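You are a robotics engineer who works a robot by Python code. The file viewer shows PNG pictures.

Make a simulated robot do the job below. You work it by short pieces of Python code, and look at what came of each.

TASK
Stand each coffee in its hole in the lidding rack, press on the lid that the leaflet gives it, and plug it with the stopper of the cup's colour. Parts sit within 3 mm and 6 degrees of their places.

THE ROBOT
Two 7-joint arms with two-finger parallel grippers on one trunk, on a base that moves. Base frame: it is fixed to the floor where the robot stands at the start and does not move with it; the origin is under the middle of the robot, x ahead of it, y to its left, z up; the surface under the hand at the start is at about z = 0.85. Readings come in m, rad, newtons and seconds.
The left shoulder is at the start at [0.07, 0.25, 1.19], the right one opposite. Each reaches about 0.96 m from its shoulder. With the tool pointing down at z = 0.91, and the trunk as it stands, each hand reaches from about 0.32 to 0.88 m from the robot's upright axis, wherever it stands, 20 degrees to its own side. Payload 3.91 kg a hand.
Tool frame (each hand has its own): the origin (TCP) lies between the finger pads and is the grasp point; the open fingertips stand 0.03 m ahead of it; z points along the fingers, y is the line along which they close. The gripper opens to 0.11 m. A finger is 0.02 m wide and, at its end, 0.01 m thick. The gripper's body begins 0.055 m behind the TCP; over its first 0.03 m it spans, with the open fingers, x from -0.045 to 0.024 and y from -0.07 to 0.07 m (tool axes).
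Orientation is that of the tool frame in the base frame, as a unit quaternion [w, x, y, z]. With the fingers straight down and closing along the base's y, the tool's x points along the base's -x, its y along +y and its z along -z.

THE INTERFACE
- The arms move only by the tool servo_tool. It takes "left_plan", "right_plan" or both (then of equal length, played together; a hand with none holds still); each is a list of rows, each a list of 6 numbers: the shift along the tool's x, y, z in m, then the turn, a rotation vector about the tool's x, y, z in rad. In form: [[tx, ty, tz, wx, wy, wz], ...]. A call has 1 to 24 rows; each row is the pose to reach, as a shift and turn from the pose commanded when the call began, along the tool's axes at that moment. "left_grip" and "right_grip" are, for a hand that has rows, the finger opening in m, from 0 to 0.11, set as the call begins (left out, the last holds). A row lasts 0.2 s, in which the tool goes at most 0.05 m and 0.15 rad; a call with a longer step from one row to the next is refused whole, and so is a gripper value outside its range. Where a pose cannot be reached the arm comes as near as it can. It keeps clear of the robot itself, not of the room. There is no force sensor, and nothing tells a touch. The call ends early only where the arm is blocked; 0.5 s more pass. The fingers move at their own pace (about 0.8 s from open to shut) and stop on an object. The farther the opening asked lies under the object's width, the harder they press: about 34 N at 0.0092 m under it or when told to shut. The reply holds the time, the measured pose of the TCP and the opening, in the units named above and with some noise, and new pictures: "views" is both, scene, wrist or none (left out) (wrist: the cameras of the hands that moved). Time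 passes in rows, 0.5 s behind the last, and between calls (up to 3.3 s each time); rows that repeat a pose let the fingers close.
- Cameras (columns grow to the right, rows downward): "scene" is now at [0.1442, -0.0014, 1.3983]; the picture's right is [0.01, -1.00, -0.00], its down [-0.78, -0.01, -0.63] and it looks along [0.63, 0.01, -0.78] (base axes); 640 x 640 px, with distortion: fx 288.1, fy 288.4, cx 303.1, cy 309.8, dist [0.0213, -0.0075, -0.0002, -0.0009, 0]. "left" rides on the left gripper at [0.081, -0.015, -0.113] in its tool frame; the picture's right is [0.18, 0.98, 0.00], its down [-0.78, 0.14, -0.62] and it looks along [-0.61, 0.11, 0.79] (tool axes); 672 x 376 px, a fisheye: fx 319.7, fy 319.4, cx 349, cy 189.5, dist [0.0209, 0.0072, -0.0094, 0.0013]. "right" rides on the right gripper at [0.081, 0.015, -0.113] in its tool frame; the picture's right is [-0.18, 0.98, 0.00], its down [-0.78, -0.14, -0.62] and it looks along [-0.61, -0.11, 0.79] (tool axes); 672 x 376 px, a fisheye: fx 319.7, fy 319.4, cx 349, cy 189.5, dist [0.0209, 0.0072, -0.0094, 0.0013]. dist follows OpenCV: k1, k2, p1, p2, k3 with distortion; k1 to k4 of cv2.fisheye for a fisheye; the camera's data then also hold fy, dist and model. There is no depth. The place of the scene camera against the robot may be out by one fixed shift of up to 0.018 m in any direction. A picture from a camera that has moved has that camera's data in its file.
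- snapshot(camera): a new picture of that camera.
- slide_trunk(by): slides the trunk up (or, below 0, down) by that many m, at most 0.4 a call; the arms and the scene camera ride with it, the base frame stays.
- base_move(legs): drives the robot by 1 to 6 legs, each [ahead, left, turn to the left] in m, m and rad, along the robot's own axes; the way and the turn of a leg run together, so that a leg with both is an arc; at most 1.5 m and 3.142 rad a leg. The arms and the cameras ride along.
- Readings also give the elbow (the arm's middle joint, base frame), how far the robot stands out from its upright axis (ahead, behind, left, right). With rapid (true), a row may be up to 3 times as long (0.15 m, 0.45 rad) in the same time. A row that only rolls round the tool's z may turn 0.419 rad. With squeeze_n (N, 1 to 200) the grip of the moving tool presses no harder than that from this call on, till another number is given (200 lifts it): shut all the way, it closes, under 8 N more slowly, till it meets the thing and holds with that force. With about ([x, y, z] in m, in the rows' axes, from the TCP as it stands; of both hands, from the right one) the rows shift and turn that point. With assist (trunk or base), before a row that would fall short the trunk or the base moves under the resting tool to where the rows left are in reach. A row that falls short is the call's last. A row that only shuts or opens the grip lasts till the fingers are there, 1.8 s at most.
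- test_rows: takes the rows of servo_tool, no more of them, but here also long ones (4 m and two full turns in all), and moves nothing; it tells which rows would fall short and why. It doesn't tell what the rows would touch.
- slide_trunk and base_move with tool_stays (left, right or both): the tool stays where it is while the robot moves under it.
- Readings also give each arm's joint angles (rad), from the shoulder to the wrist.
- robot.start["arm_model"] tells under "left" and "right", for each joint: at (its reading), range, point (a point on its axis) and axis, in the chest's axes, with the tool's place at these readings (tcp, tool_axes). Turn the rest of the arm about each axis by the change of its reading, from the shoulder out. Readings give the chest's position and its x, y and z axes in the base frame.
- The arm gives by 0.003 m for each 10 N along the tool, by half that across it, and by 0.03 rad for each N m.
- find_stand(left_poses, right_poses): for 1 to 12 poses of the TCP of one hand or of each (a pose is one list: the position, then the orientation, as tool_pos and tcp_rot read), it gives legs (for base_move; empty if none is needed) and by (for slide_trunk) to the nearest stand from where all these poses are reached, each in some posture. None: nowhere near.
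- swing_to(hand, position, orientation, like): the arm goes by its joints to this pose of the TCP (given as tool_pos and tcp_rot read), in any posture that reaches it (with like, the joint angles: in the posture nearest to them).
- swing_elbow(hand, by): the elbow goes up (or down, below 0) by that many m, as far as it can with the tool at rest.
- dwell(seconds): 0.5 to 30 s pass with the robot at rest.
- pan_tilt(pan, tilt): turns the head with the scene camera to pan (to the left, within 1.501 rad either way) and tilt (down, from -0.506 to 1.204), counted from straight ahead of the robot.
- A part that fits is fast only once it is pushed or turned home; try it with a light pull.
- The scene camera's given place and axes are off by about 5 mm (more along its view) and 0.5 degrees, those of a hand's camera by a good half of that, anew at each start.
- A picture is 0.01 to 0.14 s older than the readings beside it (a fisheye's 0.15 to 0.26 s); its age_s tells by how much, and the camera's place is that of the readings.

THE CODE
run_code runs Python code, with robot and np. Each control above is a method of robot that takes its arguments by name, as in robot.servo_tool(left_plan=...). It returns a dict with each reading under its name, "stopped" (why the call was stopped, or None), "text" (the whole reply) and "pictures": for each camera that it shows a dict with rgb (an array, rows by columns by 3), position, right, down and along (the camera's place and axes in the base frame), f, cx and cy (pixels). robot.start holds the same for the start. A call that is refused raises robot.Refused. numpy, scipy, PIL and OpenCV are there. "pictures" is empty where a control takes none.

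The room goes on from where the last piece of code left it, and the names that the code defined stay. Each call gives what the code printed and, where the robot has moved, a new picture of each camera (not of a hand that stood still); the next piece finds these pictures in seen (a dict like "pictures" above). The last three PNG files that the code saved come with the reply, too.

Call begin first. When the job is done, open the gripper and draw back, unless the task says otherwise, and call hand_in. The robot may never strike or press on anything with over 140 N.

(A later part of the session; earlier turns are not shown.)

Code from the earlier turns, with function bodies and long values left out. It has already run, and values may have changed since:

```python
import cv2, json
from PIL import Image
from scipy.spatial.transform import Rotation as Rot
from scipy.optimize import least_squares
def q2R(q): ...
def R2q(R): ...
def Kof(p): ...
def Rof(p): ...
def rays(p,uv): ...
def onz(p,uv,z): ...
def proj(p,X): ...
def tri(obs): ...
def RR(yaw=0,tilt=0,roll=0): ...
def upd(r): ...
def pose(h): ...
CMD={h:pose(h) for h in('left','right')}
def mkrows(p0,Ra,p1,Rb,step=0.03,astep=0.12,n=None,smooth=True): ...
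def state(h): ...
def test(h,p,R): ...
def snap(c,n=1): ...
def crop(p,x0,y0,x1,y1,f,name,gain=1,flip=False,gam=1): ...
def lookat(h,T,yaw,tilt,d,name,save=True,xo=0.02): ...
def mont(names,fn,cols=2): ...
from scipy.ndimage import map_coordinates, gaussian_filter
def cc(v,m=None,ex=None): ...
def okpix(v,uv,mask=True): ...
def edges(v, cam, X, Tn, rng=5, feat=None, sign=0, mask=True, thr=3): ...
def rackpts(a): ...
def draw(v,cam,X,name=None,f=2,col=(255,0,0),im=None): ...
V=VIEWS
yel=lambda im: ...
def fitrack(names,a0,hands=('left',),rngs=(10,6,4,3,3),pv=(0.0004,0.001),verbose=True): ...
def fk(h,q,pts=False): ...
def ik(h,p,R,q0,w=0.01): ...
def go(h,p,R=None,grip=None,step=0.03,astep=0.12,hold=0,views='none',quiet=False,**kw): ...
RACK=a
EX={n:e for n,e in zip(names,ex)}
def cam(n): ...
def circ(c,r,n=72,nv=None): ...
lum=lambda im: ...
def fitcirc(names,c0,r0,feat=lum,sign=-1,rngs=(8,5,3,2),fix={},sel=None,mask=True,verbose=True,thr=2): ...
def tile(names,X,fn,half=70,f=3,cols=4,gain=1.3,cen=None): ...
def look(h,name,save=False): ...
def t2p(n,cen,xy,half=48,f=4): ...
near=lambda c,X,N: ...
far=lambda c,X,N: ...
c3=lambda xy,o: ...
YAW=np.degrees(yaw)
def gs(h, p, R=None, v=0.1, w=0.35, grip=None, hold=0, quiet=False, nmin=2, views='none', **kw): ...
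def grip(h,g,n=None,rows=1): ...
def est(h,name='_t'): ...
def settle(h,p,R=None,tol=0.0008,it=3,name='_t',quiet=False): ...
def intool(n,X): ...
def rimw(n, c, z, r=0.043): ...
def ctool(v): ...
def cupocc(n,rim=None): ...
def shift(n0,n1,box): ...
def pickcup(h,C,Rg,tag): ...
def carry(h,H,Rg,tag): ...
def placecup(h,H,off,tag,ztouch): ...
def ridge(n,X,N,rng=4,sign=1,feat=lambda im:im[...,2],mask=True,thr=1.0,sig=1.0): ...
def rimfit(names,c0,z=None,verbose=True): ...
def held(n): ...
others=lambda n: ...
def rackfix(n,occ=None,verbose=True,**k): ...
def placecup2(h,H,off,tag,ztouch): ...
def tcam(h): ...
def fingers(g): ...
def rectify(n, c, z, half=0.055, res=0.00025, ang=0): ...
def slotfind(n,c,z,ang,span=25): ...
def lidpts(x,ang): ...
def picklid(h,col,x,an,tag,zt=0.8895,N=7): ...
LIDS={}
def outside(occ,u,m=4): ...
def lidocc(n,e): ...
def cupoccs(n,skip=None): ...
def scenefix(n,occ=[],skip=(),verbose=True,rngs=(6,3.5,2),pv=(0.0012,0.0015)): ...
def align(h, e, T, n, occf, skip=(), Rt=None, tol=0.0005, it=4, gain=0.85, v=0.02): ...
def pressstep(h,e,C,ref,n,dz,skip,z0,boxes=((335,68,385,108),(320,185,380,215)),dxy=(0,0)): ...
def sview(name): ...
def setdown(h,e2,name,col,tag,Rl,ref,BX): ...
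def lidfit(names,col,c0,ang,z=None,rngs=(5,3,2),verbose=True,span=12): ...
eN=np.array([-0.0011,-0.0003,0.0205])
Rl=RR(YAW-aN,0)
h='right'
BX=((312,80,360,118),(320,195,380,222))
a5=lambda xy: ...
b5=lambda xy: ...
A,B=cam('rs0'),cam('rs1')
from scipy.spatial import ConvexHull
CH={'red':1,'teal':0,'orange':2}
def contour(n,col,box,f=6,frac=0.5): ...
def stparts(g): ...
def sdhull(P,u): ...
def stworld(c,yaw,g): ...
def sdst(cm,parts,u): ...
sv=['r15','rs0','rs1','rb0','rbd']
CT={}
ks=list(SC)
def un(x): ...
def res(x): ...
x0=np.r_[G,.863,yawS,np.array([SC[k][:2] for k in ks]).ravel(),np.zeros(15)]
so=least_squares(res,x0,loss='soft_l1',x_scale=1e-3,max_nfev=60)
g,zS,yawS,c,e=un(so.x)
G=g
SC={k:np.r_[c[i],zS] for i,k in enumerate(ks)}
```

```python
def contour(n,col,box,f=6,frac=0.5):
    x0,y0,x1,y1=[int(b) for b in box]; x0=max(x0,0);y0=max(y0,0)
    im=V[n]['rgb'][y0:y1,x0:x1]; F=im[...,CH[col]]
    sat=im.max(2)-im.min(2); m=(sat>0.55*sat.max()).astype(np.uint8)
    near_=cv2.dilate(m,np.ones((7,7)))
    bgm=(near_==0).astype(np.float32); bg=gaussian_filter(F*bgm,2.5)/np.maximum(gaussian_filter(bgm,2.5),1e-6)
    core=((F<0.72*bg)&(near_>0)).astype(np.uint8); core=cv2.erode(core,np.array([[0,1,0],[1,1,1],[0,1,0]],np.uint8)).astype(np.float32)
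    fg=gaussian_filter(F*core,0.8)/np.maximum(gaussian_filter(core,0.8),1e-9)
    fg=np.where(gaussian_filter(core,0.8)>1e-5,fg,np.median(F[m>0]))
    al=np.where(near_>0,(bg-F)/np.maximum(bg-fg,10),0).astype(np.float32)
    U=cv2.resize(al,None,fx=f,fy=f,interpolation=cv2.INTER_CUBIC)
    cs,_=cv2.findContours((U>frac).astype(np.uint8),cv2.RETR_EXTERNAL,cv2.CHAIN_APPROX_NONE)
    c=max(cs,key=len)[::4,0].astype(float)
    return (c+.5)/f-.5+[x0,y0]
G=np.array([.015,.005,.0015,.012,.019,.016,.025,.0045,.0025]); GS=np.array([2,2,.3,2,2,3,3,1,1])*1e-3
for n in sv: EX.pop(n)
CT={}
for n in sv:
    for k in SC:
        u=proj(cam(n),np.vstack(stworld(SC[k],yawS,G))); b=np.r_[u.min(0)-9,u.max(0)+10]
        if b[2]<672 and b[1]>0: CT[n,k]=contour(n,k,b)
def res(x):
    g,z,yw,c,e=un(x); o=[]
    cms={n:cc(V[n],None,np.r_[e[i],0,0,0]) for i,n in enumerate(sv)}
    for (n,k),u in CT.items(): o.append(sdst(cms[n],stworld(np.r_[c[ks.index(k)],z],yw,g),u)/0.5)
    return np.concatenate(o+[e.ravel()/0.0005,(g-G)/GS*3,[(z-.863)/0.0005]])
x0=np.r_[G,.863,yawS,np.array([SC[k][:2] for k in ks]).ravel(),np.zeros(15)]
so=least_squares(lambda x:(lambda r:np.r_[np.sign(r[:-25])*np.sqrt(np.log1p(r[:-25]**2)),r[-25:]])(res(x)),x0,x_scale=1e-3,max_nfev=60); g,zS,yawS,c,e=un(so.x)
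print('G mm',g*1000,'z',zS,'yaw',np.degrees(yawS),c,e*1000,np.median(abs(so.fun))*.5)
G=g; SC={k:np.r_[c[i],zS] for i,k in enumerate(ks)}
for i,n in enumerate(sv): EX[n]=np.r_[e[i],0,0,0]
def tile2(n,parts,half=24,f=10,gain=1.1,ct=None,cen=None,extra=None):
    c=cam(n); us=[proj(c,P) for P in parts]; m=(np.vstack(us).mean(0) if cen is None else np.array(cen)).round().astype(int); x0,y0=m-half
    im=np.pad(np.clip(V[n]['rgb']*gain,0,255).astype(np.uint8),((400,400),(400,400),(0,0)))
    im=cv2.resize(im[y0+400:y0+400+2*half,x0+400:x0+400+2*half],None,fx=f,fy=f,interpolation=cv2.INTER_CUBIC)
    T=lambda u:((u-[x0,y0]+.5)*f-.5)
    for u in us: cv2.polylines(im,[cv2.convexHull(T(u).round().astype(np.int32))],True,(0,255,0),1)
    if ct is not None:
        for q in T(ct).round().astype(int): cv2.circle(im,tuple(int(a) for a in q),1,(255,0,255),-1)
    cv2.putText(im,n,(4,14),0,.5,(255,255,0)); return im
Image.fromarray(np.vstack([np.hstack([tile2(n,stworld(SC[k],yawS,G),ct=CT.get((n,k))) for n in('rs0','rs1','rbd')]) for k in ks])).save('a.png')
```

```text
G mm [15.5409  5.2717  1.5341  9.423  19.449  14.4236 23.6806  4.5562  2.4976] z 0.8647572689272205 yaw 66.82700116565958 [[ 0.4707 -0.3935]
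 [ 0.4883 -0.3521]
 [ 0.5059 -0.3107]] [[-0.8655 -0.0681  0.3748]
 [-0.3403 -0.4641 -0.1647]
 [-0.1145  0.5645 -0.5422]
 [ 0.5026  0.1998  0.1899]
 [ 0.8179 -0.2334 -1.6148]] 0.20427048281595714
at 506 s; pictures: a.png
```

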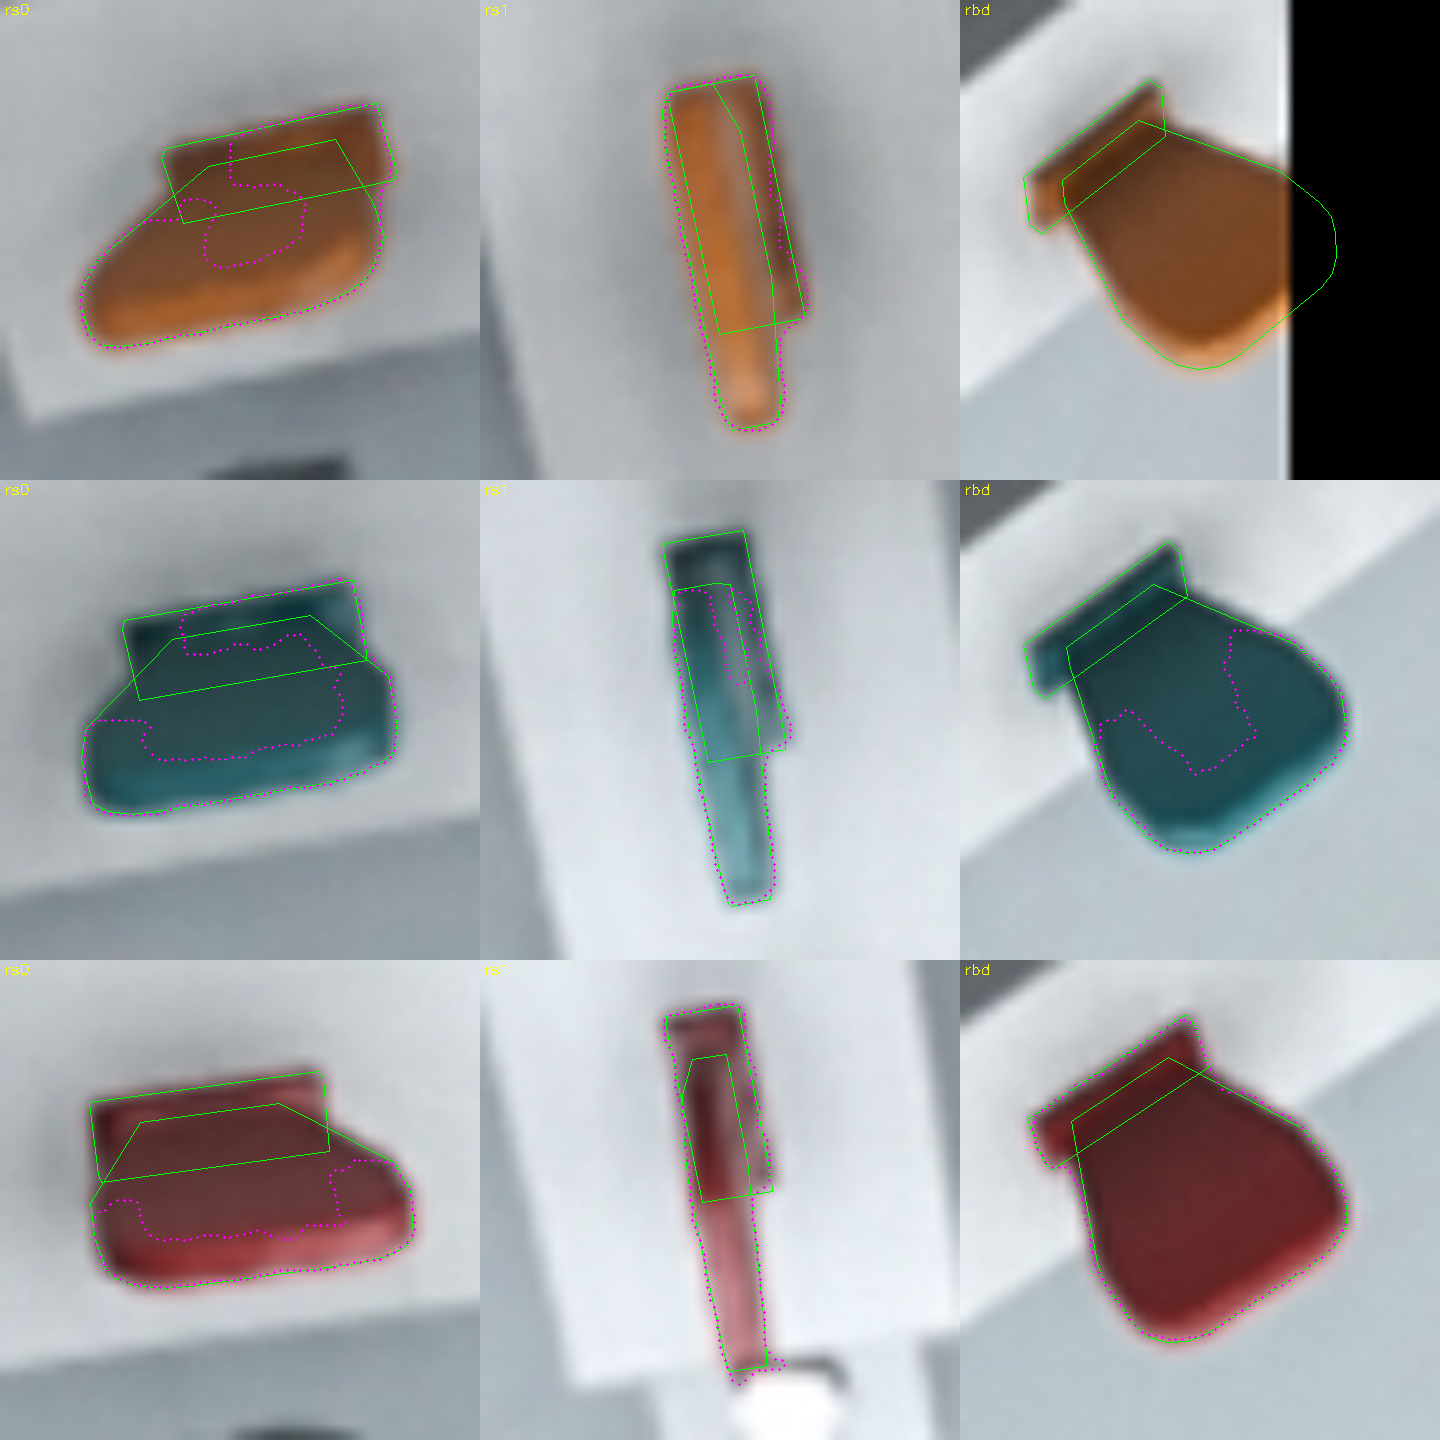

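```python
def outline(cm,parts,step=0.7):
    hs=[proj(cm,P) for P in parts]; out=[]
    for i,(P,u) in enumerate(zip(parts,hs)):
        vs=ConvexHull(u).vertices; cen=u[vs].mean(0)
        for a,b in zip(vs,np.roll(vs,-1)):
            L_=np.linalg.norm(u[b]-u[a]); m=int(round(L_/step))
            if m<1: continue
            t=(u[b]-u[a])/L_; nn=np.array([t[1],-t[0]]); nn*=np.sign(nn@(u[a]-cen))
            for s_ in (np.arange(m)+.5)/m:
                q=u[a]*(1-s_)+u[b]*s_
                if all(sdhull(hs[j],q[None])[0]>0.7 for j in range(len(hs)) if j!=i): out.append((i,a,b,s_,nn))
    return out
def opts(parts,ol): return np.array([parts[i][a]*(1-s_)+parts[i][b]*s_ for i,a,b,s_,nn in ol])
def edge2(F,u,nn,rng,sign=1,thr=3):
    ss=np.arange(-rng-1,rng+1.01,.25); P=u[:,None]+nn[:,None]*ss[None,:,None]
    pr=map_coordinates(F,[P[...,1],P[...,0]],order=3,mode='nearest')
    g=sign*gaussian_filter(pr,(0,1.5),order=(0,1))*4; g[:,:4]=0;g[:,-4:]=0
    k=g.argmax(1);I=np.arange(len(k)); ok=(k>4)&(k<len(ss)-5)&(g[I,k]>thr)
    k=np.clip(k,1,len(ss)-2);a,b,c_=g[I,k-1],g[I,k],g[I,k+1]; d=ss[k]+.125*(a-c_)/np.where(abs(a-2*b+c_)>1e-9,a-2*b+c_,1)
    return ok,u+nn*d[:,None]
def stfit(n,col,c0,rngs=(5,2.5,1.5),verbose=True):
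    cm=cam(n); x=np.array(c0[:2],float); F=V[n]['rgb'][...,CH[col]]
    mk=lambda y:stworld(np.r_[y,zS],yawS,G)
    for rng in rngs:
        ol=outline(cm,mk(x)); nn=np.array([o[4] for o in ol]); ok,u=edge2(F,proj(cm,opts(mk(x),ol)),nn,rng,1,5)
        so=least_squares(lambda y:((proj(cm,opts(mk(y),ol))-u)*nn).sum(1)[ok],x,loss='cauchy',f_scale=.5 if rng<4 else 2,x_scale=1e-3); x=so.x
    if verbose: print('st',x,ok.sum(),len(ok),np.median(abs(so.fun)).round(2),'in tool',(intool(n,np.r_[x,zS])*1000).round(2))
    return np.r_[x,zS]
Rs=RR(YAW+90,0)
def hoverst(col,tag):
    c=SC[col]
    gs(h,[c[0],c[1],0.93],Rs,v=0.06,grip=0.024,quiet=True)
    look(h,tag+'0'); c=stfit(tag+'0',col,c); p,R=ctool(V[tag+'0'])
    e=intool(tag+'0',c); assert np.hypot(e[0],e[1])<0.005
    w=Rot.from_matrix(Rs@R.T).as_rotvec(); print('rot err',np.degrees(w))
    gs(h,CMD[h][0]+np.r_[c[:2]-p[:2],zS+0.039-p[2]],Rot.from_rotvec(w*0.7).as_matrix()@CMD[h][1],v=0.04,quiet=True)
    look(h,tag+'1'); c=stfit(tag+'1',col,c)
    return c
c=hoverst('red','sr')
Image.fromarray(np.hstack([tile2(n,stworld(stfit(n,'red',c,verbose=False),yawS,G),half=45,f=8) for n in('sr0','sr1')])).save('a.png')
```

```text
st [ 0.5057 -0.3118] 140 140 0.24 in tool [ 1.27 -2.93 66.45]
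rot err [ 0.0702 -0.1547  0.099 ]
st [ 0.507  -0.3111] 159 162 0.27 in tool [-2.14  0.78 38.35]
at 510 s; pictures: scene, right, a.png
```

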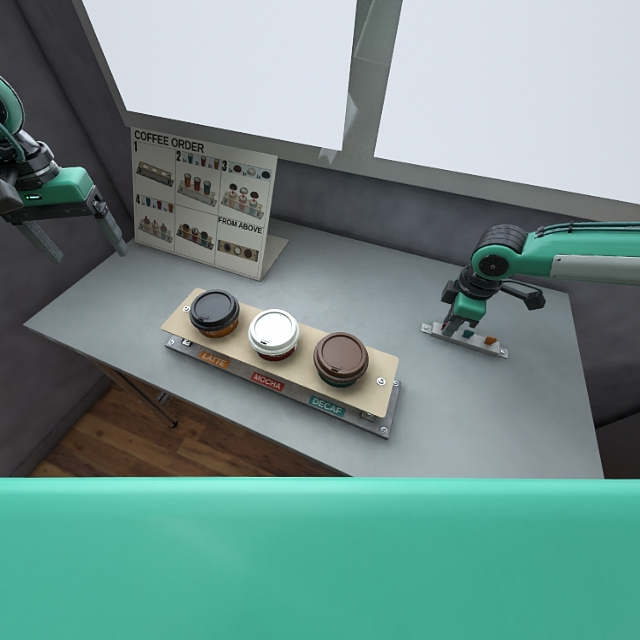

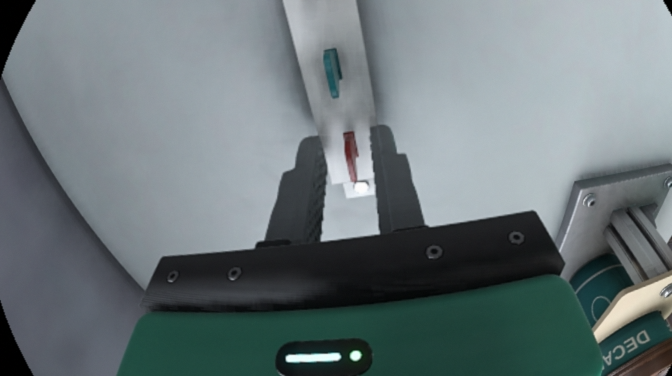

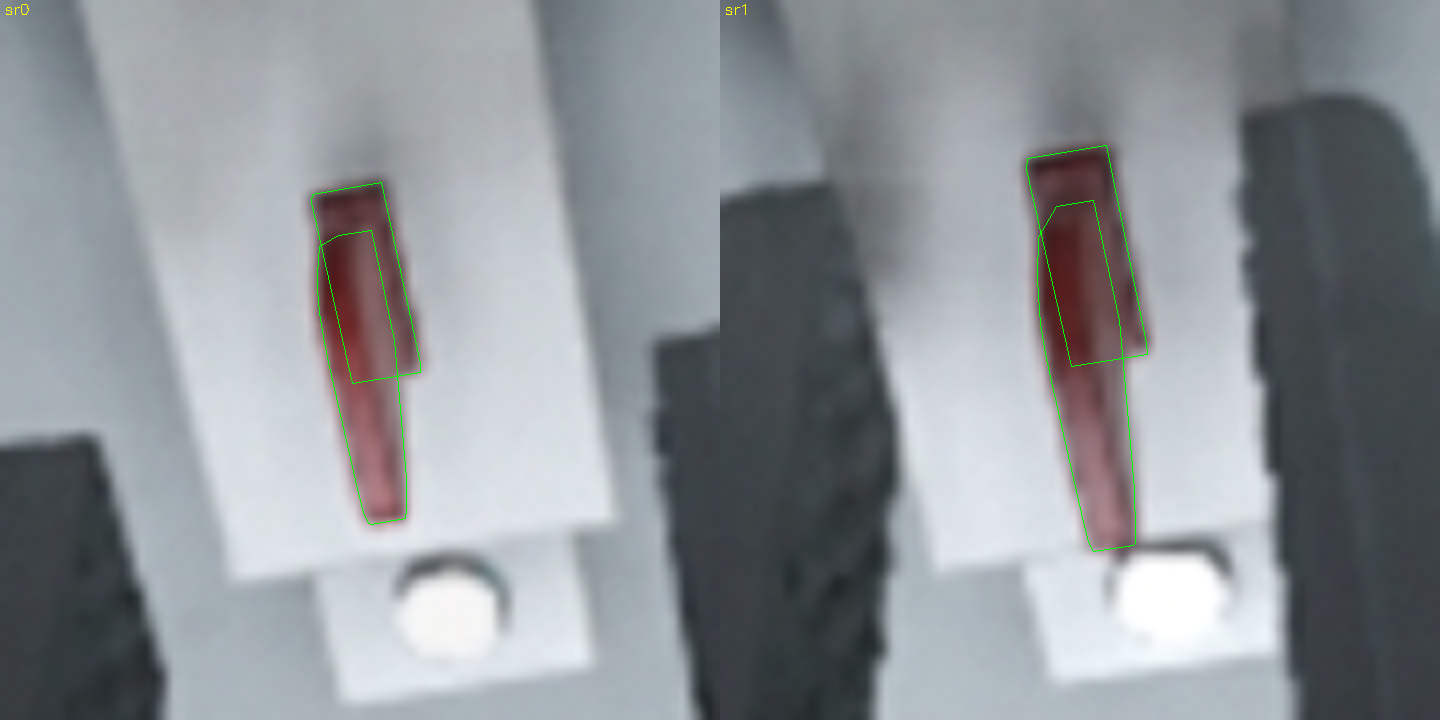

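```python
def holdpts(a):
    x,y,z,yw,Lh,Wh=a; l=np.array([np.cos(yw),np.sin(yw),0]); f=np.array([np.sin(yw),-np.cos(yw),0]); c=np.array([x,y,z])
    t=np.linspace(-.95,.95,50)[:,None]; s_=np.array([-.9,-.8,-.7,-.6,.6,.7,.8,.9,-.3,0,.3])[:,None]
    return np.vstack([c+Wh*f+t*Lh*l,c-Wh*f+t*Lh*l,c+Lh*l+s_*Wh*f,c-Lh*l+s_*Wh*f]),np.vstack([np.tile(f,(50,1)),np.tile(-f,(50,1)),np.tile(l,(11,1)),np.tile(-l,(11,1))])
def fingocc(n):
    p,R=ctool(V[n]); g=V[n]['gap']/2; oc=[]
    for s_ in(-1,1):
        P=np.array([[x,s_*y,z] for x in(-.0105,.0105) for y,z in((g,.031),(g+.011,.031),(g+.018,.012),(g,-.05),(g+.02,-.05))])
        oc.append(proj(cam(n),p+P@R.T))
    oc.append(np.array([[130,250],[570,205],[620,376],[100,376]],float))
    return oc
INH=['orange','teal','red']
def holdobs(n,a,SCx,rng,cols):
    cm=cam(n); occ=fingocc(n); X,N=holdpts(a); sp={k:stworld(SCx[k],yawS,G) for k in cols}
    I,u,nn=edges(V[n],cm,X,N,rng,lum,-1,False,2); k=outside(occ+[proj(cm,np.vstack(P)) for P in sp.values()],u,3)
    obs={'h':(I[k],u[k],nn[k])}
    for col in cols:
        ol=outline(cm,sp[col],1.2); nn=np.array([o[4] for o in ol]); u0=proj(cm,opts(sp[col],ol)); ok,u=edge2(V[n]['rgb'][...,CH[col]],u0,nn,rng,1,5)
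        ok&=outside(occ,u0,2)&okpix(V[n],u0,False)
        if ok.sum()>5: obs[col]=([o for o,q in zip(ol,ok) if q],u[ok],nn[ok])
    return obs
def holdres(cm,obs,a,SCx):
    o=[]
    for k,(I,u,nn) in obs.items():
        if not len(I): continue
        X=holdpts(a)[0][I] if k=='h' else opts(stworld(SCx[k],yawS,G),I)
        o.append(((proj(cm,X)-u)*nn).sum(1))
    return np.concatenate(o)
rob=lambda r,s=1.:np.sign(r)*np.sqrt(np.log1p((r/s)**2))*s
hv=['r15','rs0','rs1','sr0','sr1']
HA=np.r_[SC['teal'][:2],.8635,yawS,.0705,.016]
for n in hv: EX.setdefault(n,np.zeros(6))
for rng in(4,2,1.5):
    OB={n:holdobs(n,HA,SC,rng,INH) for n in hv}
    def un2(x): return x[:6],{k:np.r_[x[6+2*i:8+2*i],zS] for i,k in enumerate(INH)},x[12:].reshape(-1,3)
    def res(x):
        a,S_,e=un2(x); return np.concatenate([rob(holdres(cc(V[n],None,np.r_[e[i],0,0,0]),OB[n],a,S_)/.5,1.5) for i,n in enumerate(hv)]+[e.ravel()/.0007])
    so=least_squares(res,np.r_[HA,np.ravel([SC[k][:2] for k in INH]),np.ravel([EX[n][:3] for n in hv])],x_scale=1e-3,max_nfev=12); HA,SC,e=un2(so.x)
    for i,n in enumerate(hv): EX[n]=np.r_[e[i],0,0,0]
print(HA,np.degrees(HA[3]),SC,e*1000,np.median(abs(so.fun))*.5)
def holdfix(n,cols=None):
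    EX[n]=np.zeros(6)
    for rng in(5,2.5,1.5):
        ob=holdobs(n,HA,SC,rng,INH if cols is None else cols)
        so=least_squares(lambda e:np.r_[rob(holdres(cc(V[n],None,np.r_[e,0,0,0]),ob,HA,SC)/.5,1.5 if rng<4 else 4),e/.001],EX[n][:3],x_scale=1e-3); EX[n]=np.r_[so.x,0,0,0]
    return EX[n][:3]*1000,np.median(abs(so.fun))*.5
def stalign(col,tag,goal=np.array([0,-0.0003,0.039]),it=7):
    n=tag+'1'
    for i in range(it):
        r_=holdfix(n); e=intool(n,SC[col]); print('in tool',(e*1000).round(2),r_)
        d=e-goal
        if abs(d[0])<0.0008 and abs(d[1])<0.0003 and abs(d[2])<0.0012: return e
        d=d*[0.8 if abs(d[0])>.0005 else 0,0.8,0.8 if abs(d[2])>0.0008 else 0]
        gs(h,CMD[h][0]+CMD[h][1]@d,v=0.02,quiet=True); look(h,n)
    return None
e=stalign('red','sr')
```

```text
[ 0.4884 -0.3526  0.8644  1.1672  0.0695  0.0159] 66.87739480797538 {'orange': array([ 0.4708, -0.3936,  0.8648]), 'teal': array([ 0.4884, -0.3524,  0.8648]), 'red': array([ 0.506 , -0.3112,  0.8648])} [[-0.3797 -0.5951 -0.5105]
 [ 0.1806 -1.0182 -1.1785]
 [ 0.2109  0.293  -0.8437]
 [ 0.6955  1.0467 -1.3803]
 [-0.702   0.2725 -0.8045]] 0.157800826202968
in tool [-1.67  0.89 37.52] (array([-0.6939,  0.2826, -0.838 ]), np.float64(0.19181879106798438))
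in tool [-0.03  0.07 37.34] (array([ 0.6139,  1.3782, -1.1798]), np.float64(0.2392249825128027))
in tool [ 0.41 -0.2  39.39] (array([ 1.1249,  0.1532, -1.5226]), np.float64(0.21170515653307026))
at 513 s; pictures: scene
```

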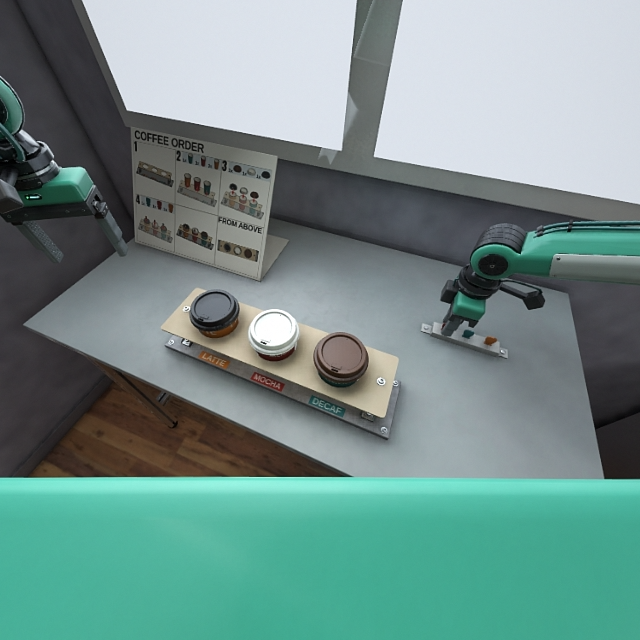

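```python
def stgrab(col,tag):
    grip(h,0.009,25); look(h,tag+'2')
    oth=[k for k in INH if k!=col]; holdfix(tag+'2'); print('in tool',(intool(tag+'2',SC[col])*1000).round(2))
    grip(h,0.0,25,rows=6); look(h,tag+'3'); holdfix(tag+'3',oth); e=intool(tag+'3',SC[col]); print('gripped',(e*1000).round(2))
    return e
e=stgrab('red','sr')
Image.fromarray(np.hstack([tile2(n,stworld(SC['red'],yawS,G),half=45,f=8,gain=1.3) for n in('sr2','sr3')])).save('a.png')
```

```text
right t 513.7 pos [ 0.5069 -0.3108  0.9059] z [-0.0033 -0.0022 -1.    ] yaw 67.0 gap 0.0091 q [1.847, 1.004, -2.185, 2.009, 1.543, -1.166, -0.201] elb [0.2922, -0.5762, 1.2445] stop None
in tool [ 0.3  -0.53 39.95]
right t 515.8 pos [ 0.5065 -0.3106  0.9058] z [ 0.0033 -0.005  -1.    ] yaw 66.9 gap 0.0018 q [1.845, 1.004, -2.185, 2.012, 1.534, -1.162, -0.195] elb [0.2943, -0.5796, 1.2437] stop None
gripped [ 0.59 -0.67 39.98]
at 516 s; pictures: scene, right, a.png
```

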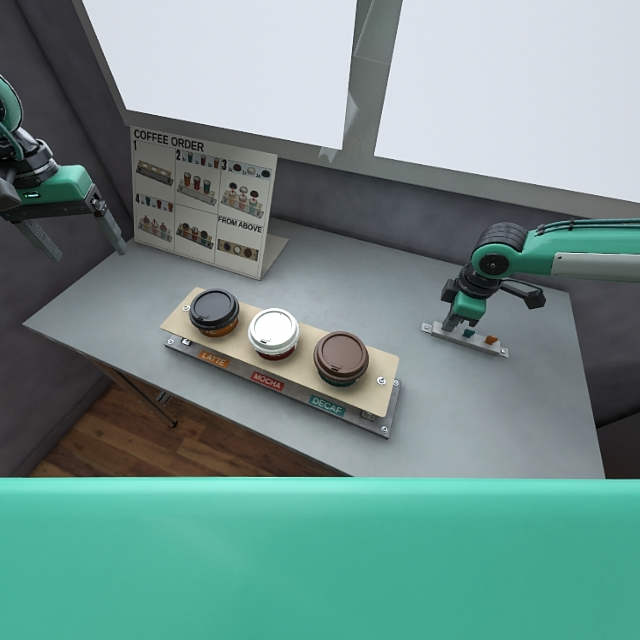

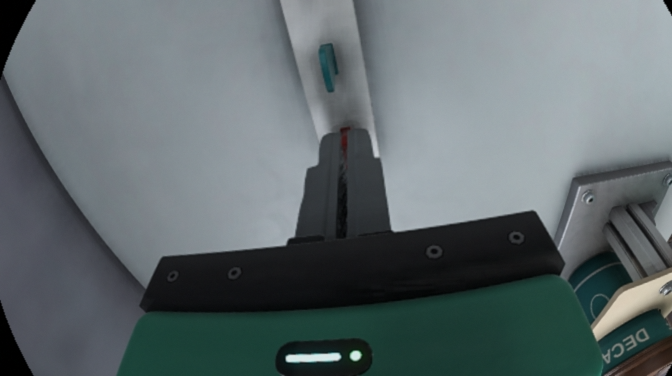

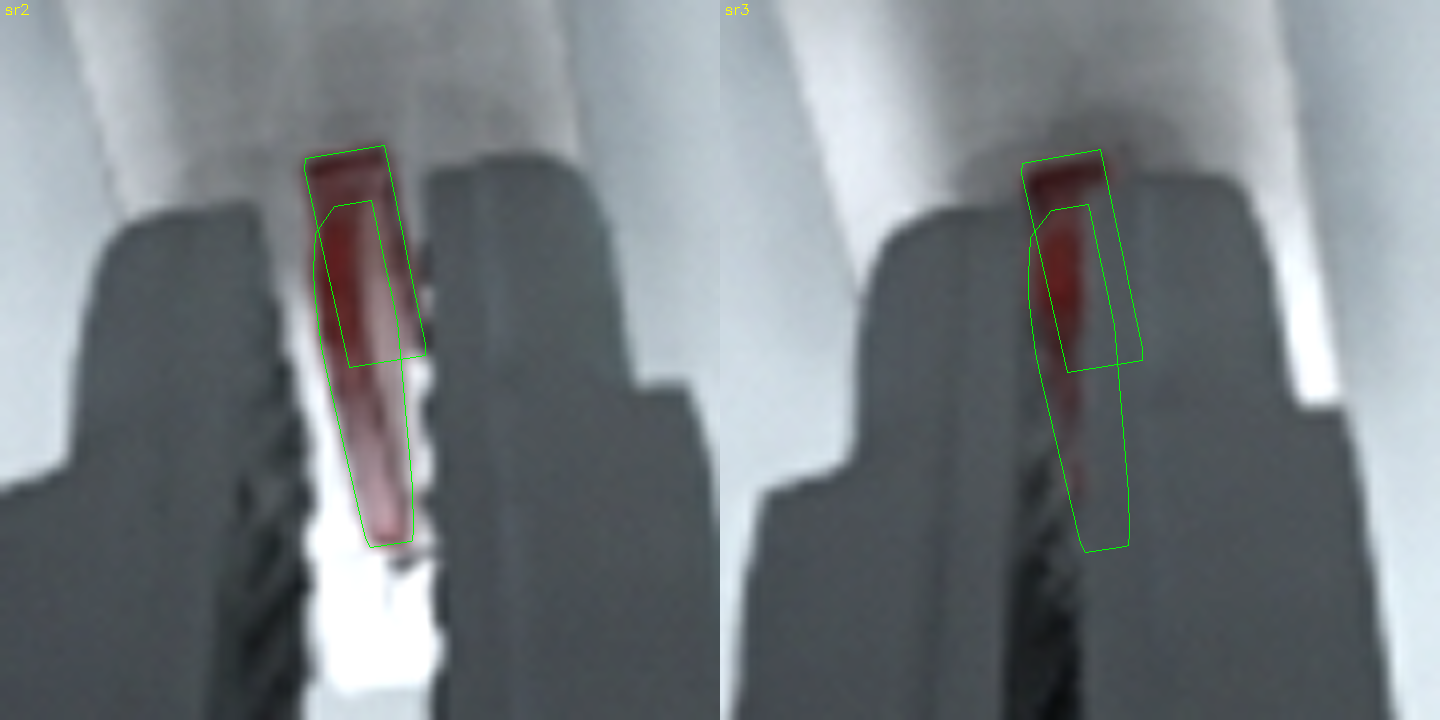

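```python
gs(h,CMD[h][0]+[0,0,0.012],v=0.012,quiet=True); look(h,'sr4')
gs(h,CMD[h][0]+[0,0,0.025],v=0.04); look(h,'sr5')
INH.remove('red')
Image.fromarray(np.hstack([crop(V[n],320,100,370,175,9,None,1.4) for n in('sr3','sr4','sr5')])).save('a.png')
sview('s2');crop(V['s2'],410,280,520,370,9,'b.png',1.3);
```

```text
right t 519.3 pos [ 0.5071 -0.3118  0.942 ] z [ 0.0039 -0.0022 -1.    ] yaw 66.9 gap 0.0018 q [1.901, 1.028, -2.145, 2.03, 1.59, -1.237, -0.215] elb [0.2841, -0.5842, 1.2559] stop None
at 520 s; pictures: scene, right, a.png, b.png
```

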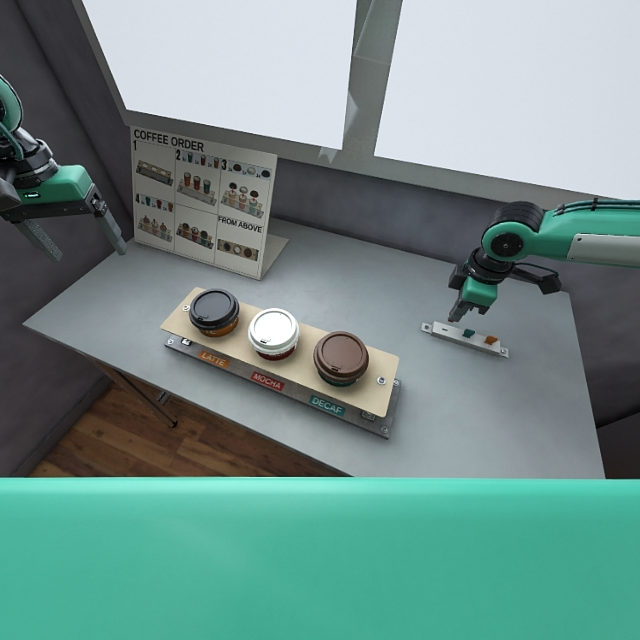

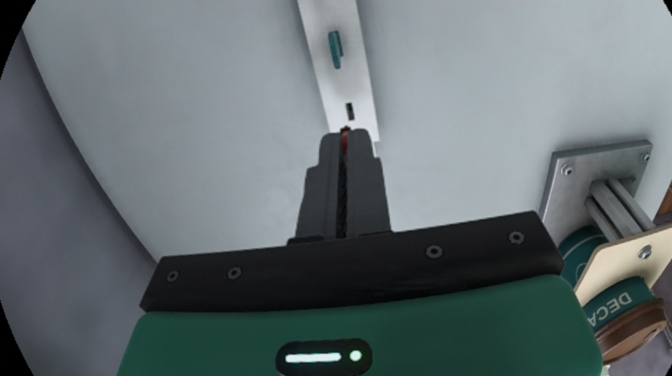

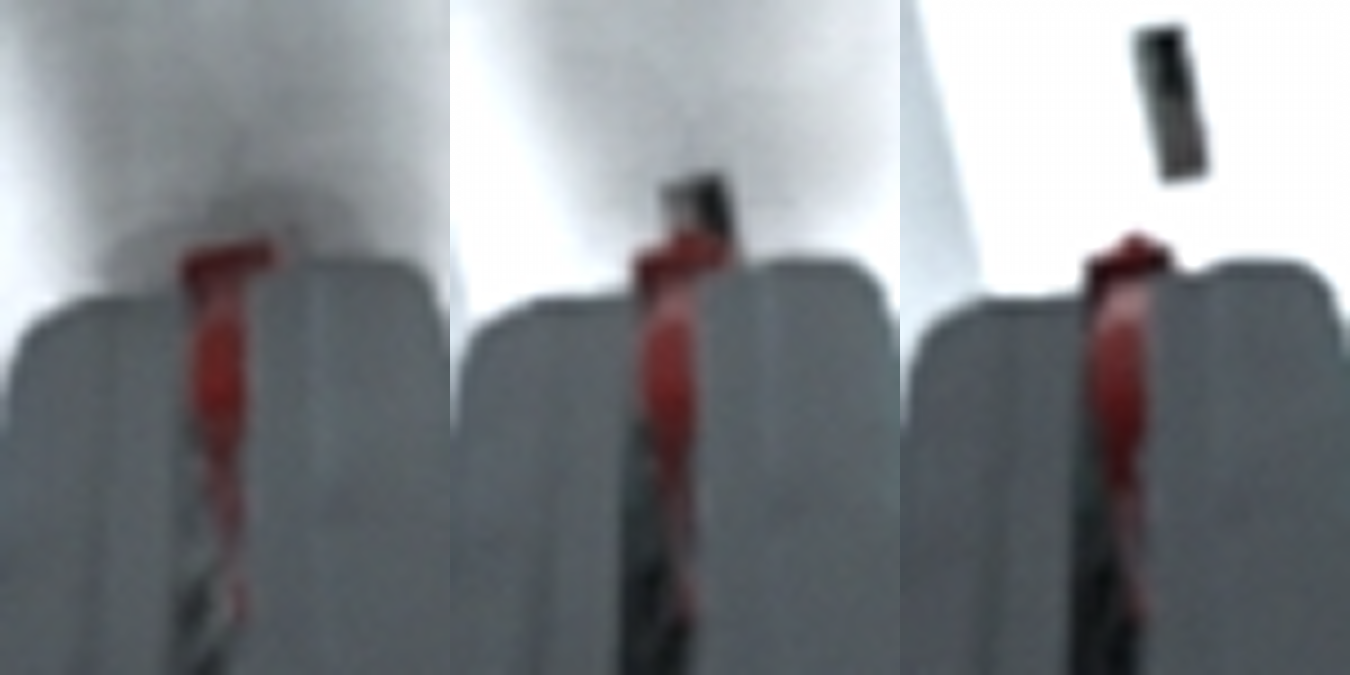

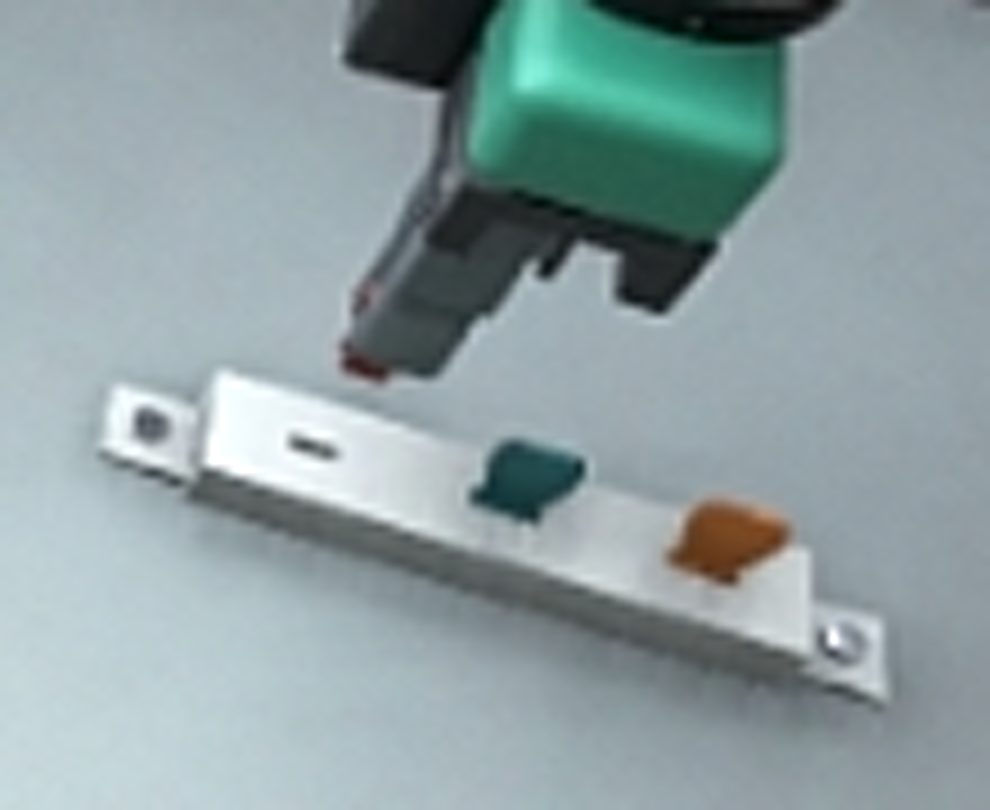

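```python
eS=np.array([0.0005,-0.0006,0.040])
def slotw(name):
    col,x,an=LIDS[name]; a=np.radians(an); return x[:3]+0.0366*np.array([np.cos(a),np.sin(a),0])
S=slotw('mocha');print(S)
gs(h,[CMD[h][0][0],CMD[h][0][1],1.09],v=0.10,quiet=True)
t=test(h,S+[0,0,0.04],Rs); assert 'every row' in t['text']
gs(h,S+[0,0,0.10],Rs,v=0.14)
gs(h,S+[0,0,0.075],Rs,v=0.05)
look(h,'sr6'); scenefix('sr6',fingocc('sr6'))
draw(V['sr6'],cam('sr6'),np.vstack([rackpts(RACK)[0]]+[lidpts(*LIDS[k][1:]) for k in LIDS]),'a.png');
```

```text
[0.3931 0.0794 0.989 ]
every row is in reach
right t 525.9 pos [0.3937 0.0794 1.0905] z [ 0.0011  0.0055 -1.    ] yaw 66.84 gap 0.0018 q [2.098, 0.115, -1.799, 1.951, 2.014, -1.246, 0.538] elb [0.417, -0.2767, 1.3907] stop None
right t 527.0 pos [0.3909 0.0799 1.0646] z [ 0.  0. -1.] yaw 66.9 gap 0.0018 q [2.075, 0.094, -1.84, 1.967, 1.977, -1.203, 0.56] elb [0.4226, -0.269, 1.3802] stop None
fix sr6 {'rack': 29, 'latte': 0, 'decaf': 0, 'mocha': 41} 0.12 [ 0.3 -0.1  0.4] [-0.03  0.01  0.07]
at 527 s; pictures: scene, right, a.png
```

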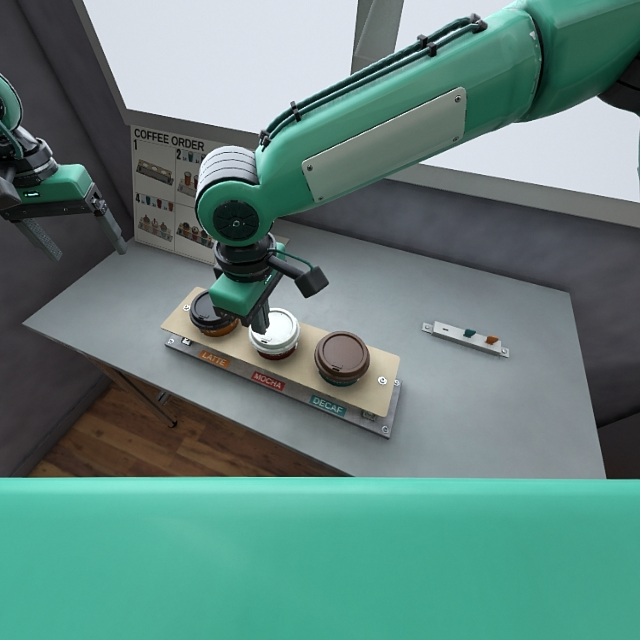

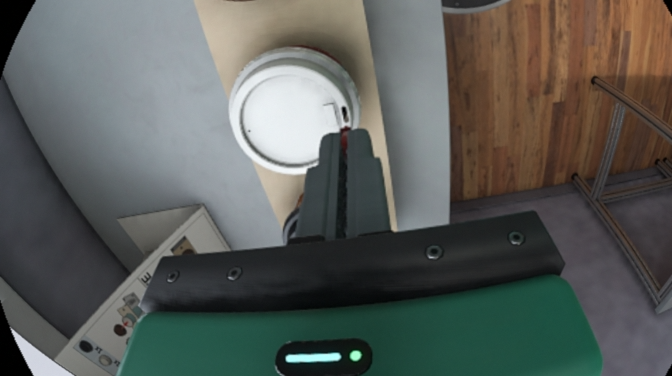

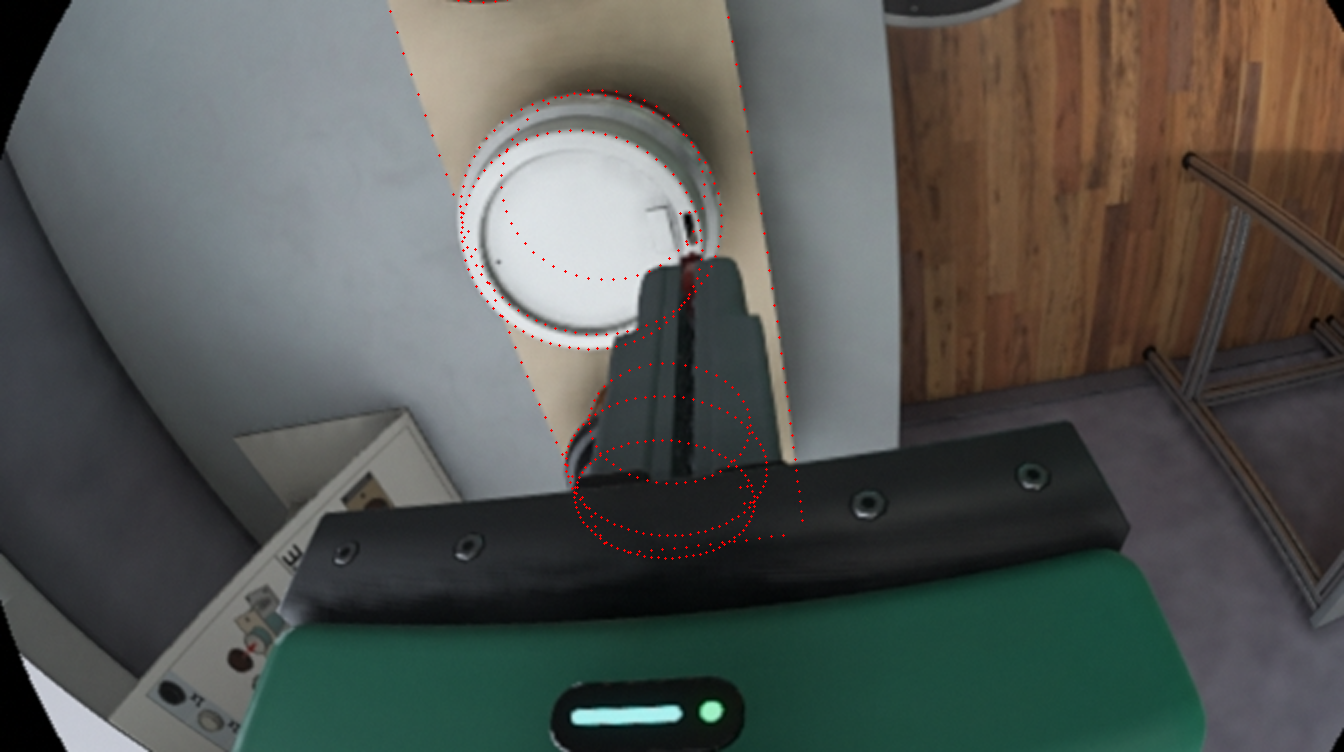

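```python
def slotparts(name):
    col,x,an=LIDS[name]; a=np.radians(an); e=np.array([np.cos(a),np.sin(a),0]); t=np.array([-np.sin(a),np.cos(a),0]); S=slotw(name)
    return [np.array([S+e*j*.0014+t*i*.0055 for i in(-1,1) for j in(-1,1)])]
def heldparts(n,e):
    p,R=ctool(V[n]); fl=stparts(G)[0]*[1,1,-1]+e
    pl=np.array([[a*.005,b*.0011,z] for a in(-1,1) for b in(-1,1) for z in(0,.008)])+e
    return [p+fl@R.T,p+pl@R.T]
def zoom(names,name,e,fn='a.png',gain=1.1):
    Image.fromarray(np.vstack([np.hstack([tile2(n,P(n),half=24,f=10,gain=gain,cen=(345,122)) for n in names]) for P in (lambda n:[],lambda n:slotparts(name)+heldparts(n,e))])).save(fn)
p,R=align(h,eS,S+[0,0,0.024],'sr7',fingocc,(),Rs,it=1)
p,R=align(h,eS,S+[0,0,0.014],'sr8',fingocc,(),Rs,tol=0.0004,it=4)
zoom(['sr6','sr7','sr8'],'mocha',eS)
```

```text
err [-2.39  0.3  11.37] rot [ 0.05 -0.02 -0.02]
  err [ 0.2  -0.31  0.39] rot [-0.02  0.07 -0.03]
  err [ 0.19 -0.32 10.42] rot [-0.02  0.08 -0.02]
  err [ 1.4   0.91 -1.05] rot [-0.11  0.05  0.  ]
  err [ 0.1  -0.55  0.54] rot [-0.06 -0.02 -0.03]
  err [-0.79 -0.62 -0.17] rot [-0.    0.07 -0.02]
  err [-0.75  0.57 -0.01] rot [0.   0.02 0.01]
at 535 s; pictures: scene, right, a.png
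```

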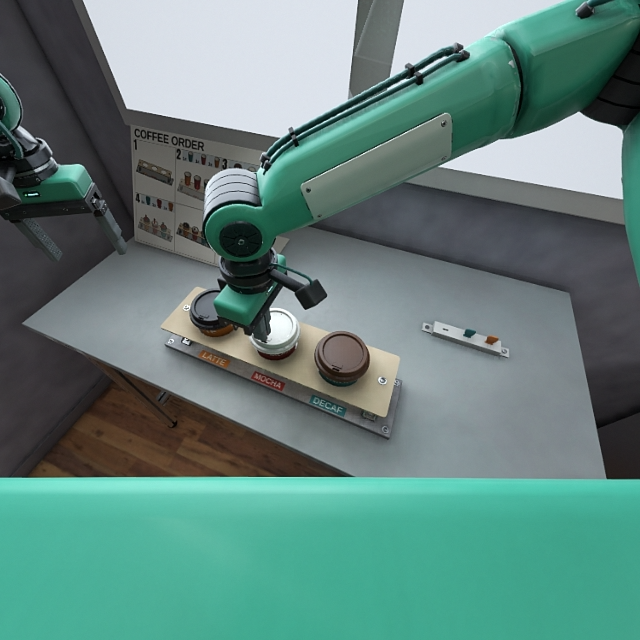

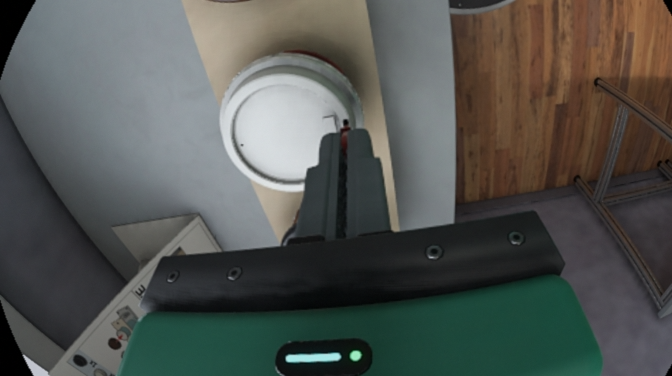

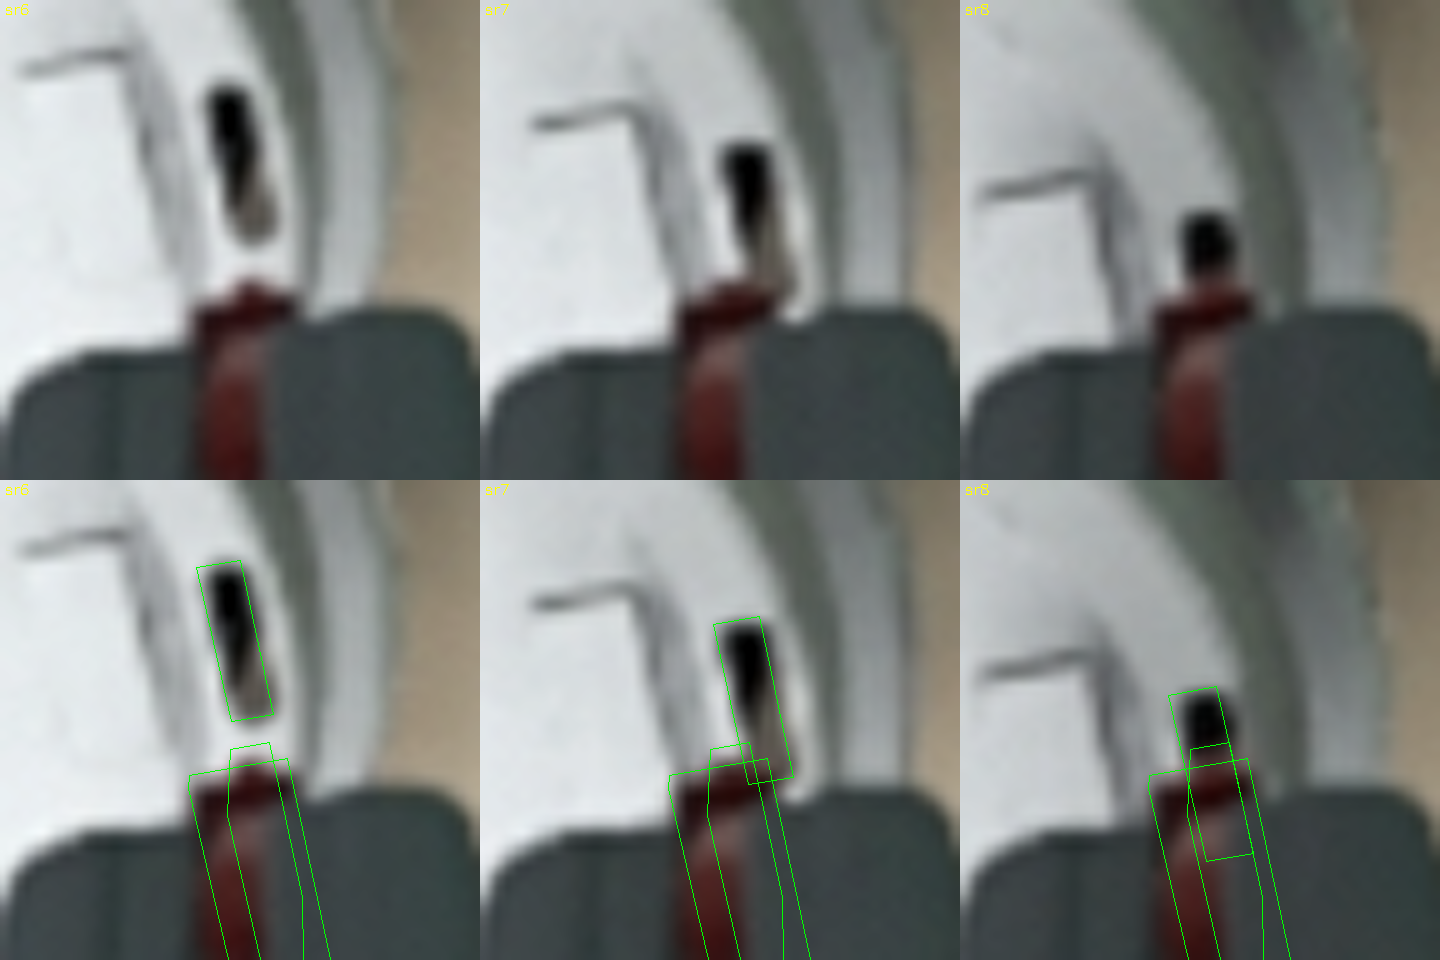

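```python
eS=np.array([0.0003,-0.0004,0.040]); SR=0.0369
def slotw(name):
    col,x,an=LIDS[name]; a=np.radians(an); return x[:3]+SR*np.array([np.cos(a),np.sin(a),0])
S=slotw('mocha')
def meas(n,e,S):
    look(h,n); scenefix(n,fingocc(n),(),False); p,R=ctool(V[n]); d=p+R@e-S
    return d,p-CMD[h][0]
for dz in(0,0,0.0005,-0.0005,-0.0005,-0.0005,0.001,-0.001):
    gs(h,CMD[h][0]+[0,0,dz],quiet=True); d,o=meas('_t',eS,S); print(dz,(Rs.T@d*1000).round(2),(Rs.T@o*1000).round(2))
```

```text
0 [ -0.38   0.7  -13.95] [ 0.04  2.48 -0.06]
0 [ -0.38   0.71 -13.93] [ 0.04  2.49 -0.04]
0.0005 [ -0.74   0.15 -15.38] [-0.34  1.91 -1.  ]
-0.0005 [ -0.43  -0.17 -14.05] [-0.07  1.58 -0.16]
-0.0005 [ -0.4   -0.16 -14.14] [-0.04  1.59 -0.76]
-0.0005 [ -0.49  -0.25 -13.23] [-0.11  1.5  -0.34]
0.001 [ -0.5   -0.25 -13.24] [-0.11  1.51  0.65]
-0.001 [ -0.53  -0.33 -13.59] [-0.14  1.41 -0.7 ]
at 544 s; pictures: scene
```

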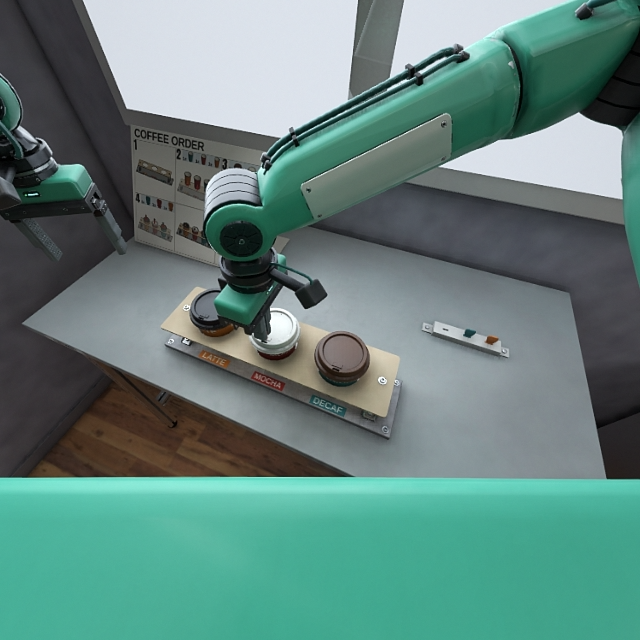

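```python
def insert(e,S,tag,zstop=0.004,maxlag=2.0,it=16):
    d,o=meas(tag,e,S); z0=[o[2]]
    for i in range(it):
        dt=Rs.T@d; ok=abs(dt[0])<0.0006 and abs(dt[1])<0.0004
        dz=0.0015 if (d[2]>0.0115 or ok or d[2]<0.0065) else 0
        cor=-d*[.6,.6,0] if (not ok and d[2]>0.0065) else np.zeros(3)
        gs(h,CMD[h][0]+cor+[0,0,-dz],quiet=True); n=tag+'_%d'%i; d,o=meas(n,e,S); lag=(o[2]-np.mean(z0))*1000
        if d[2]>0.0095: z0.append(o[2])
        print(n,'xy(tool)',(Rs.T@d*1000).round(2)[:2],'height',round(d[2]*1000,1),'lag',round(lag,1))
        if lag>maxlag or d[2]<zstop: break
    return n,d,np.mean(z0)
n,d,z0=insert(eS,S,'sri')
zoom(['sri_1','sri_3',n],'mocha',eS)
```

```text
sri_0 xy(tool) [-0.63 -0.32] height 12.6 lag 0.6
sri_1 xy(tool) [-0.65 -0.36] height 10.8 lag -0.1
sri_2 xy(tool) [ 0.15 -0.86] height 10.0 lag -0.8
sri_3 xy(tool) [-0.59  0.59] height 9.5 lag -1.1
sri_4 xy(tool) [0.3  0.02] height 9.6 lag -1.0
sri_5 xy(tool) [-0.05 -0.45] height 7.3 lag -1.6
sri_6 xy(tool) [ 0.55 -0.24] height 7.8 lag -1.2
sri_7 xy(tool) [ 0.39 -0.15] height 5.4 lag -2.0
sri_8 xy(tool) [ 0.53 -0.24] height 5.4 lag -0.5
sri_9 xy(tool) [ 0.38 -0.2 ] height 3.8 lag -0.6
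at 555 s; pictures: scene, right, a.png
```

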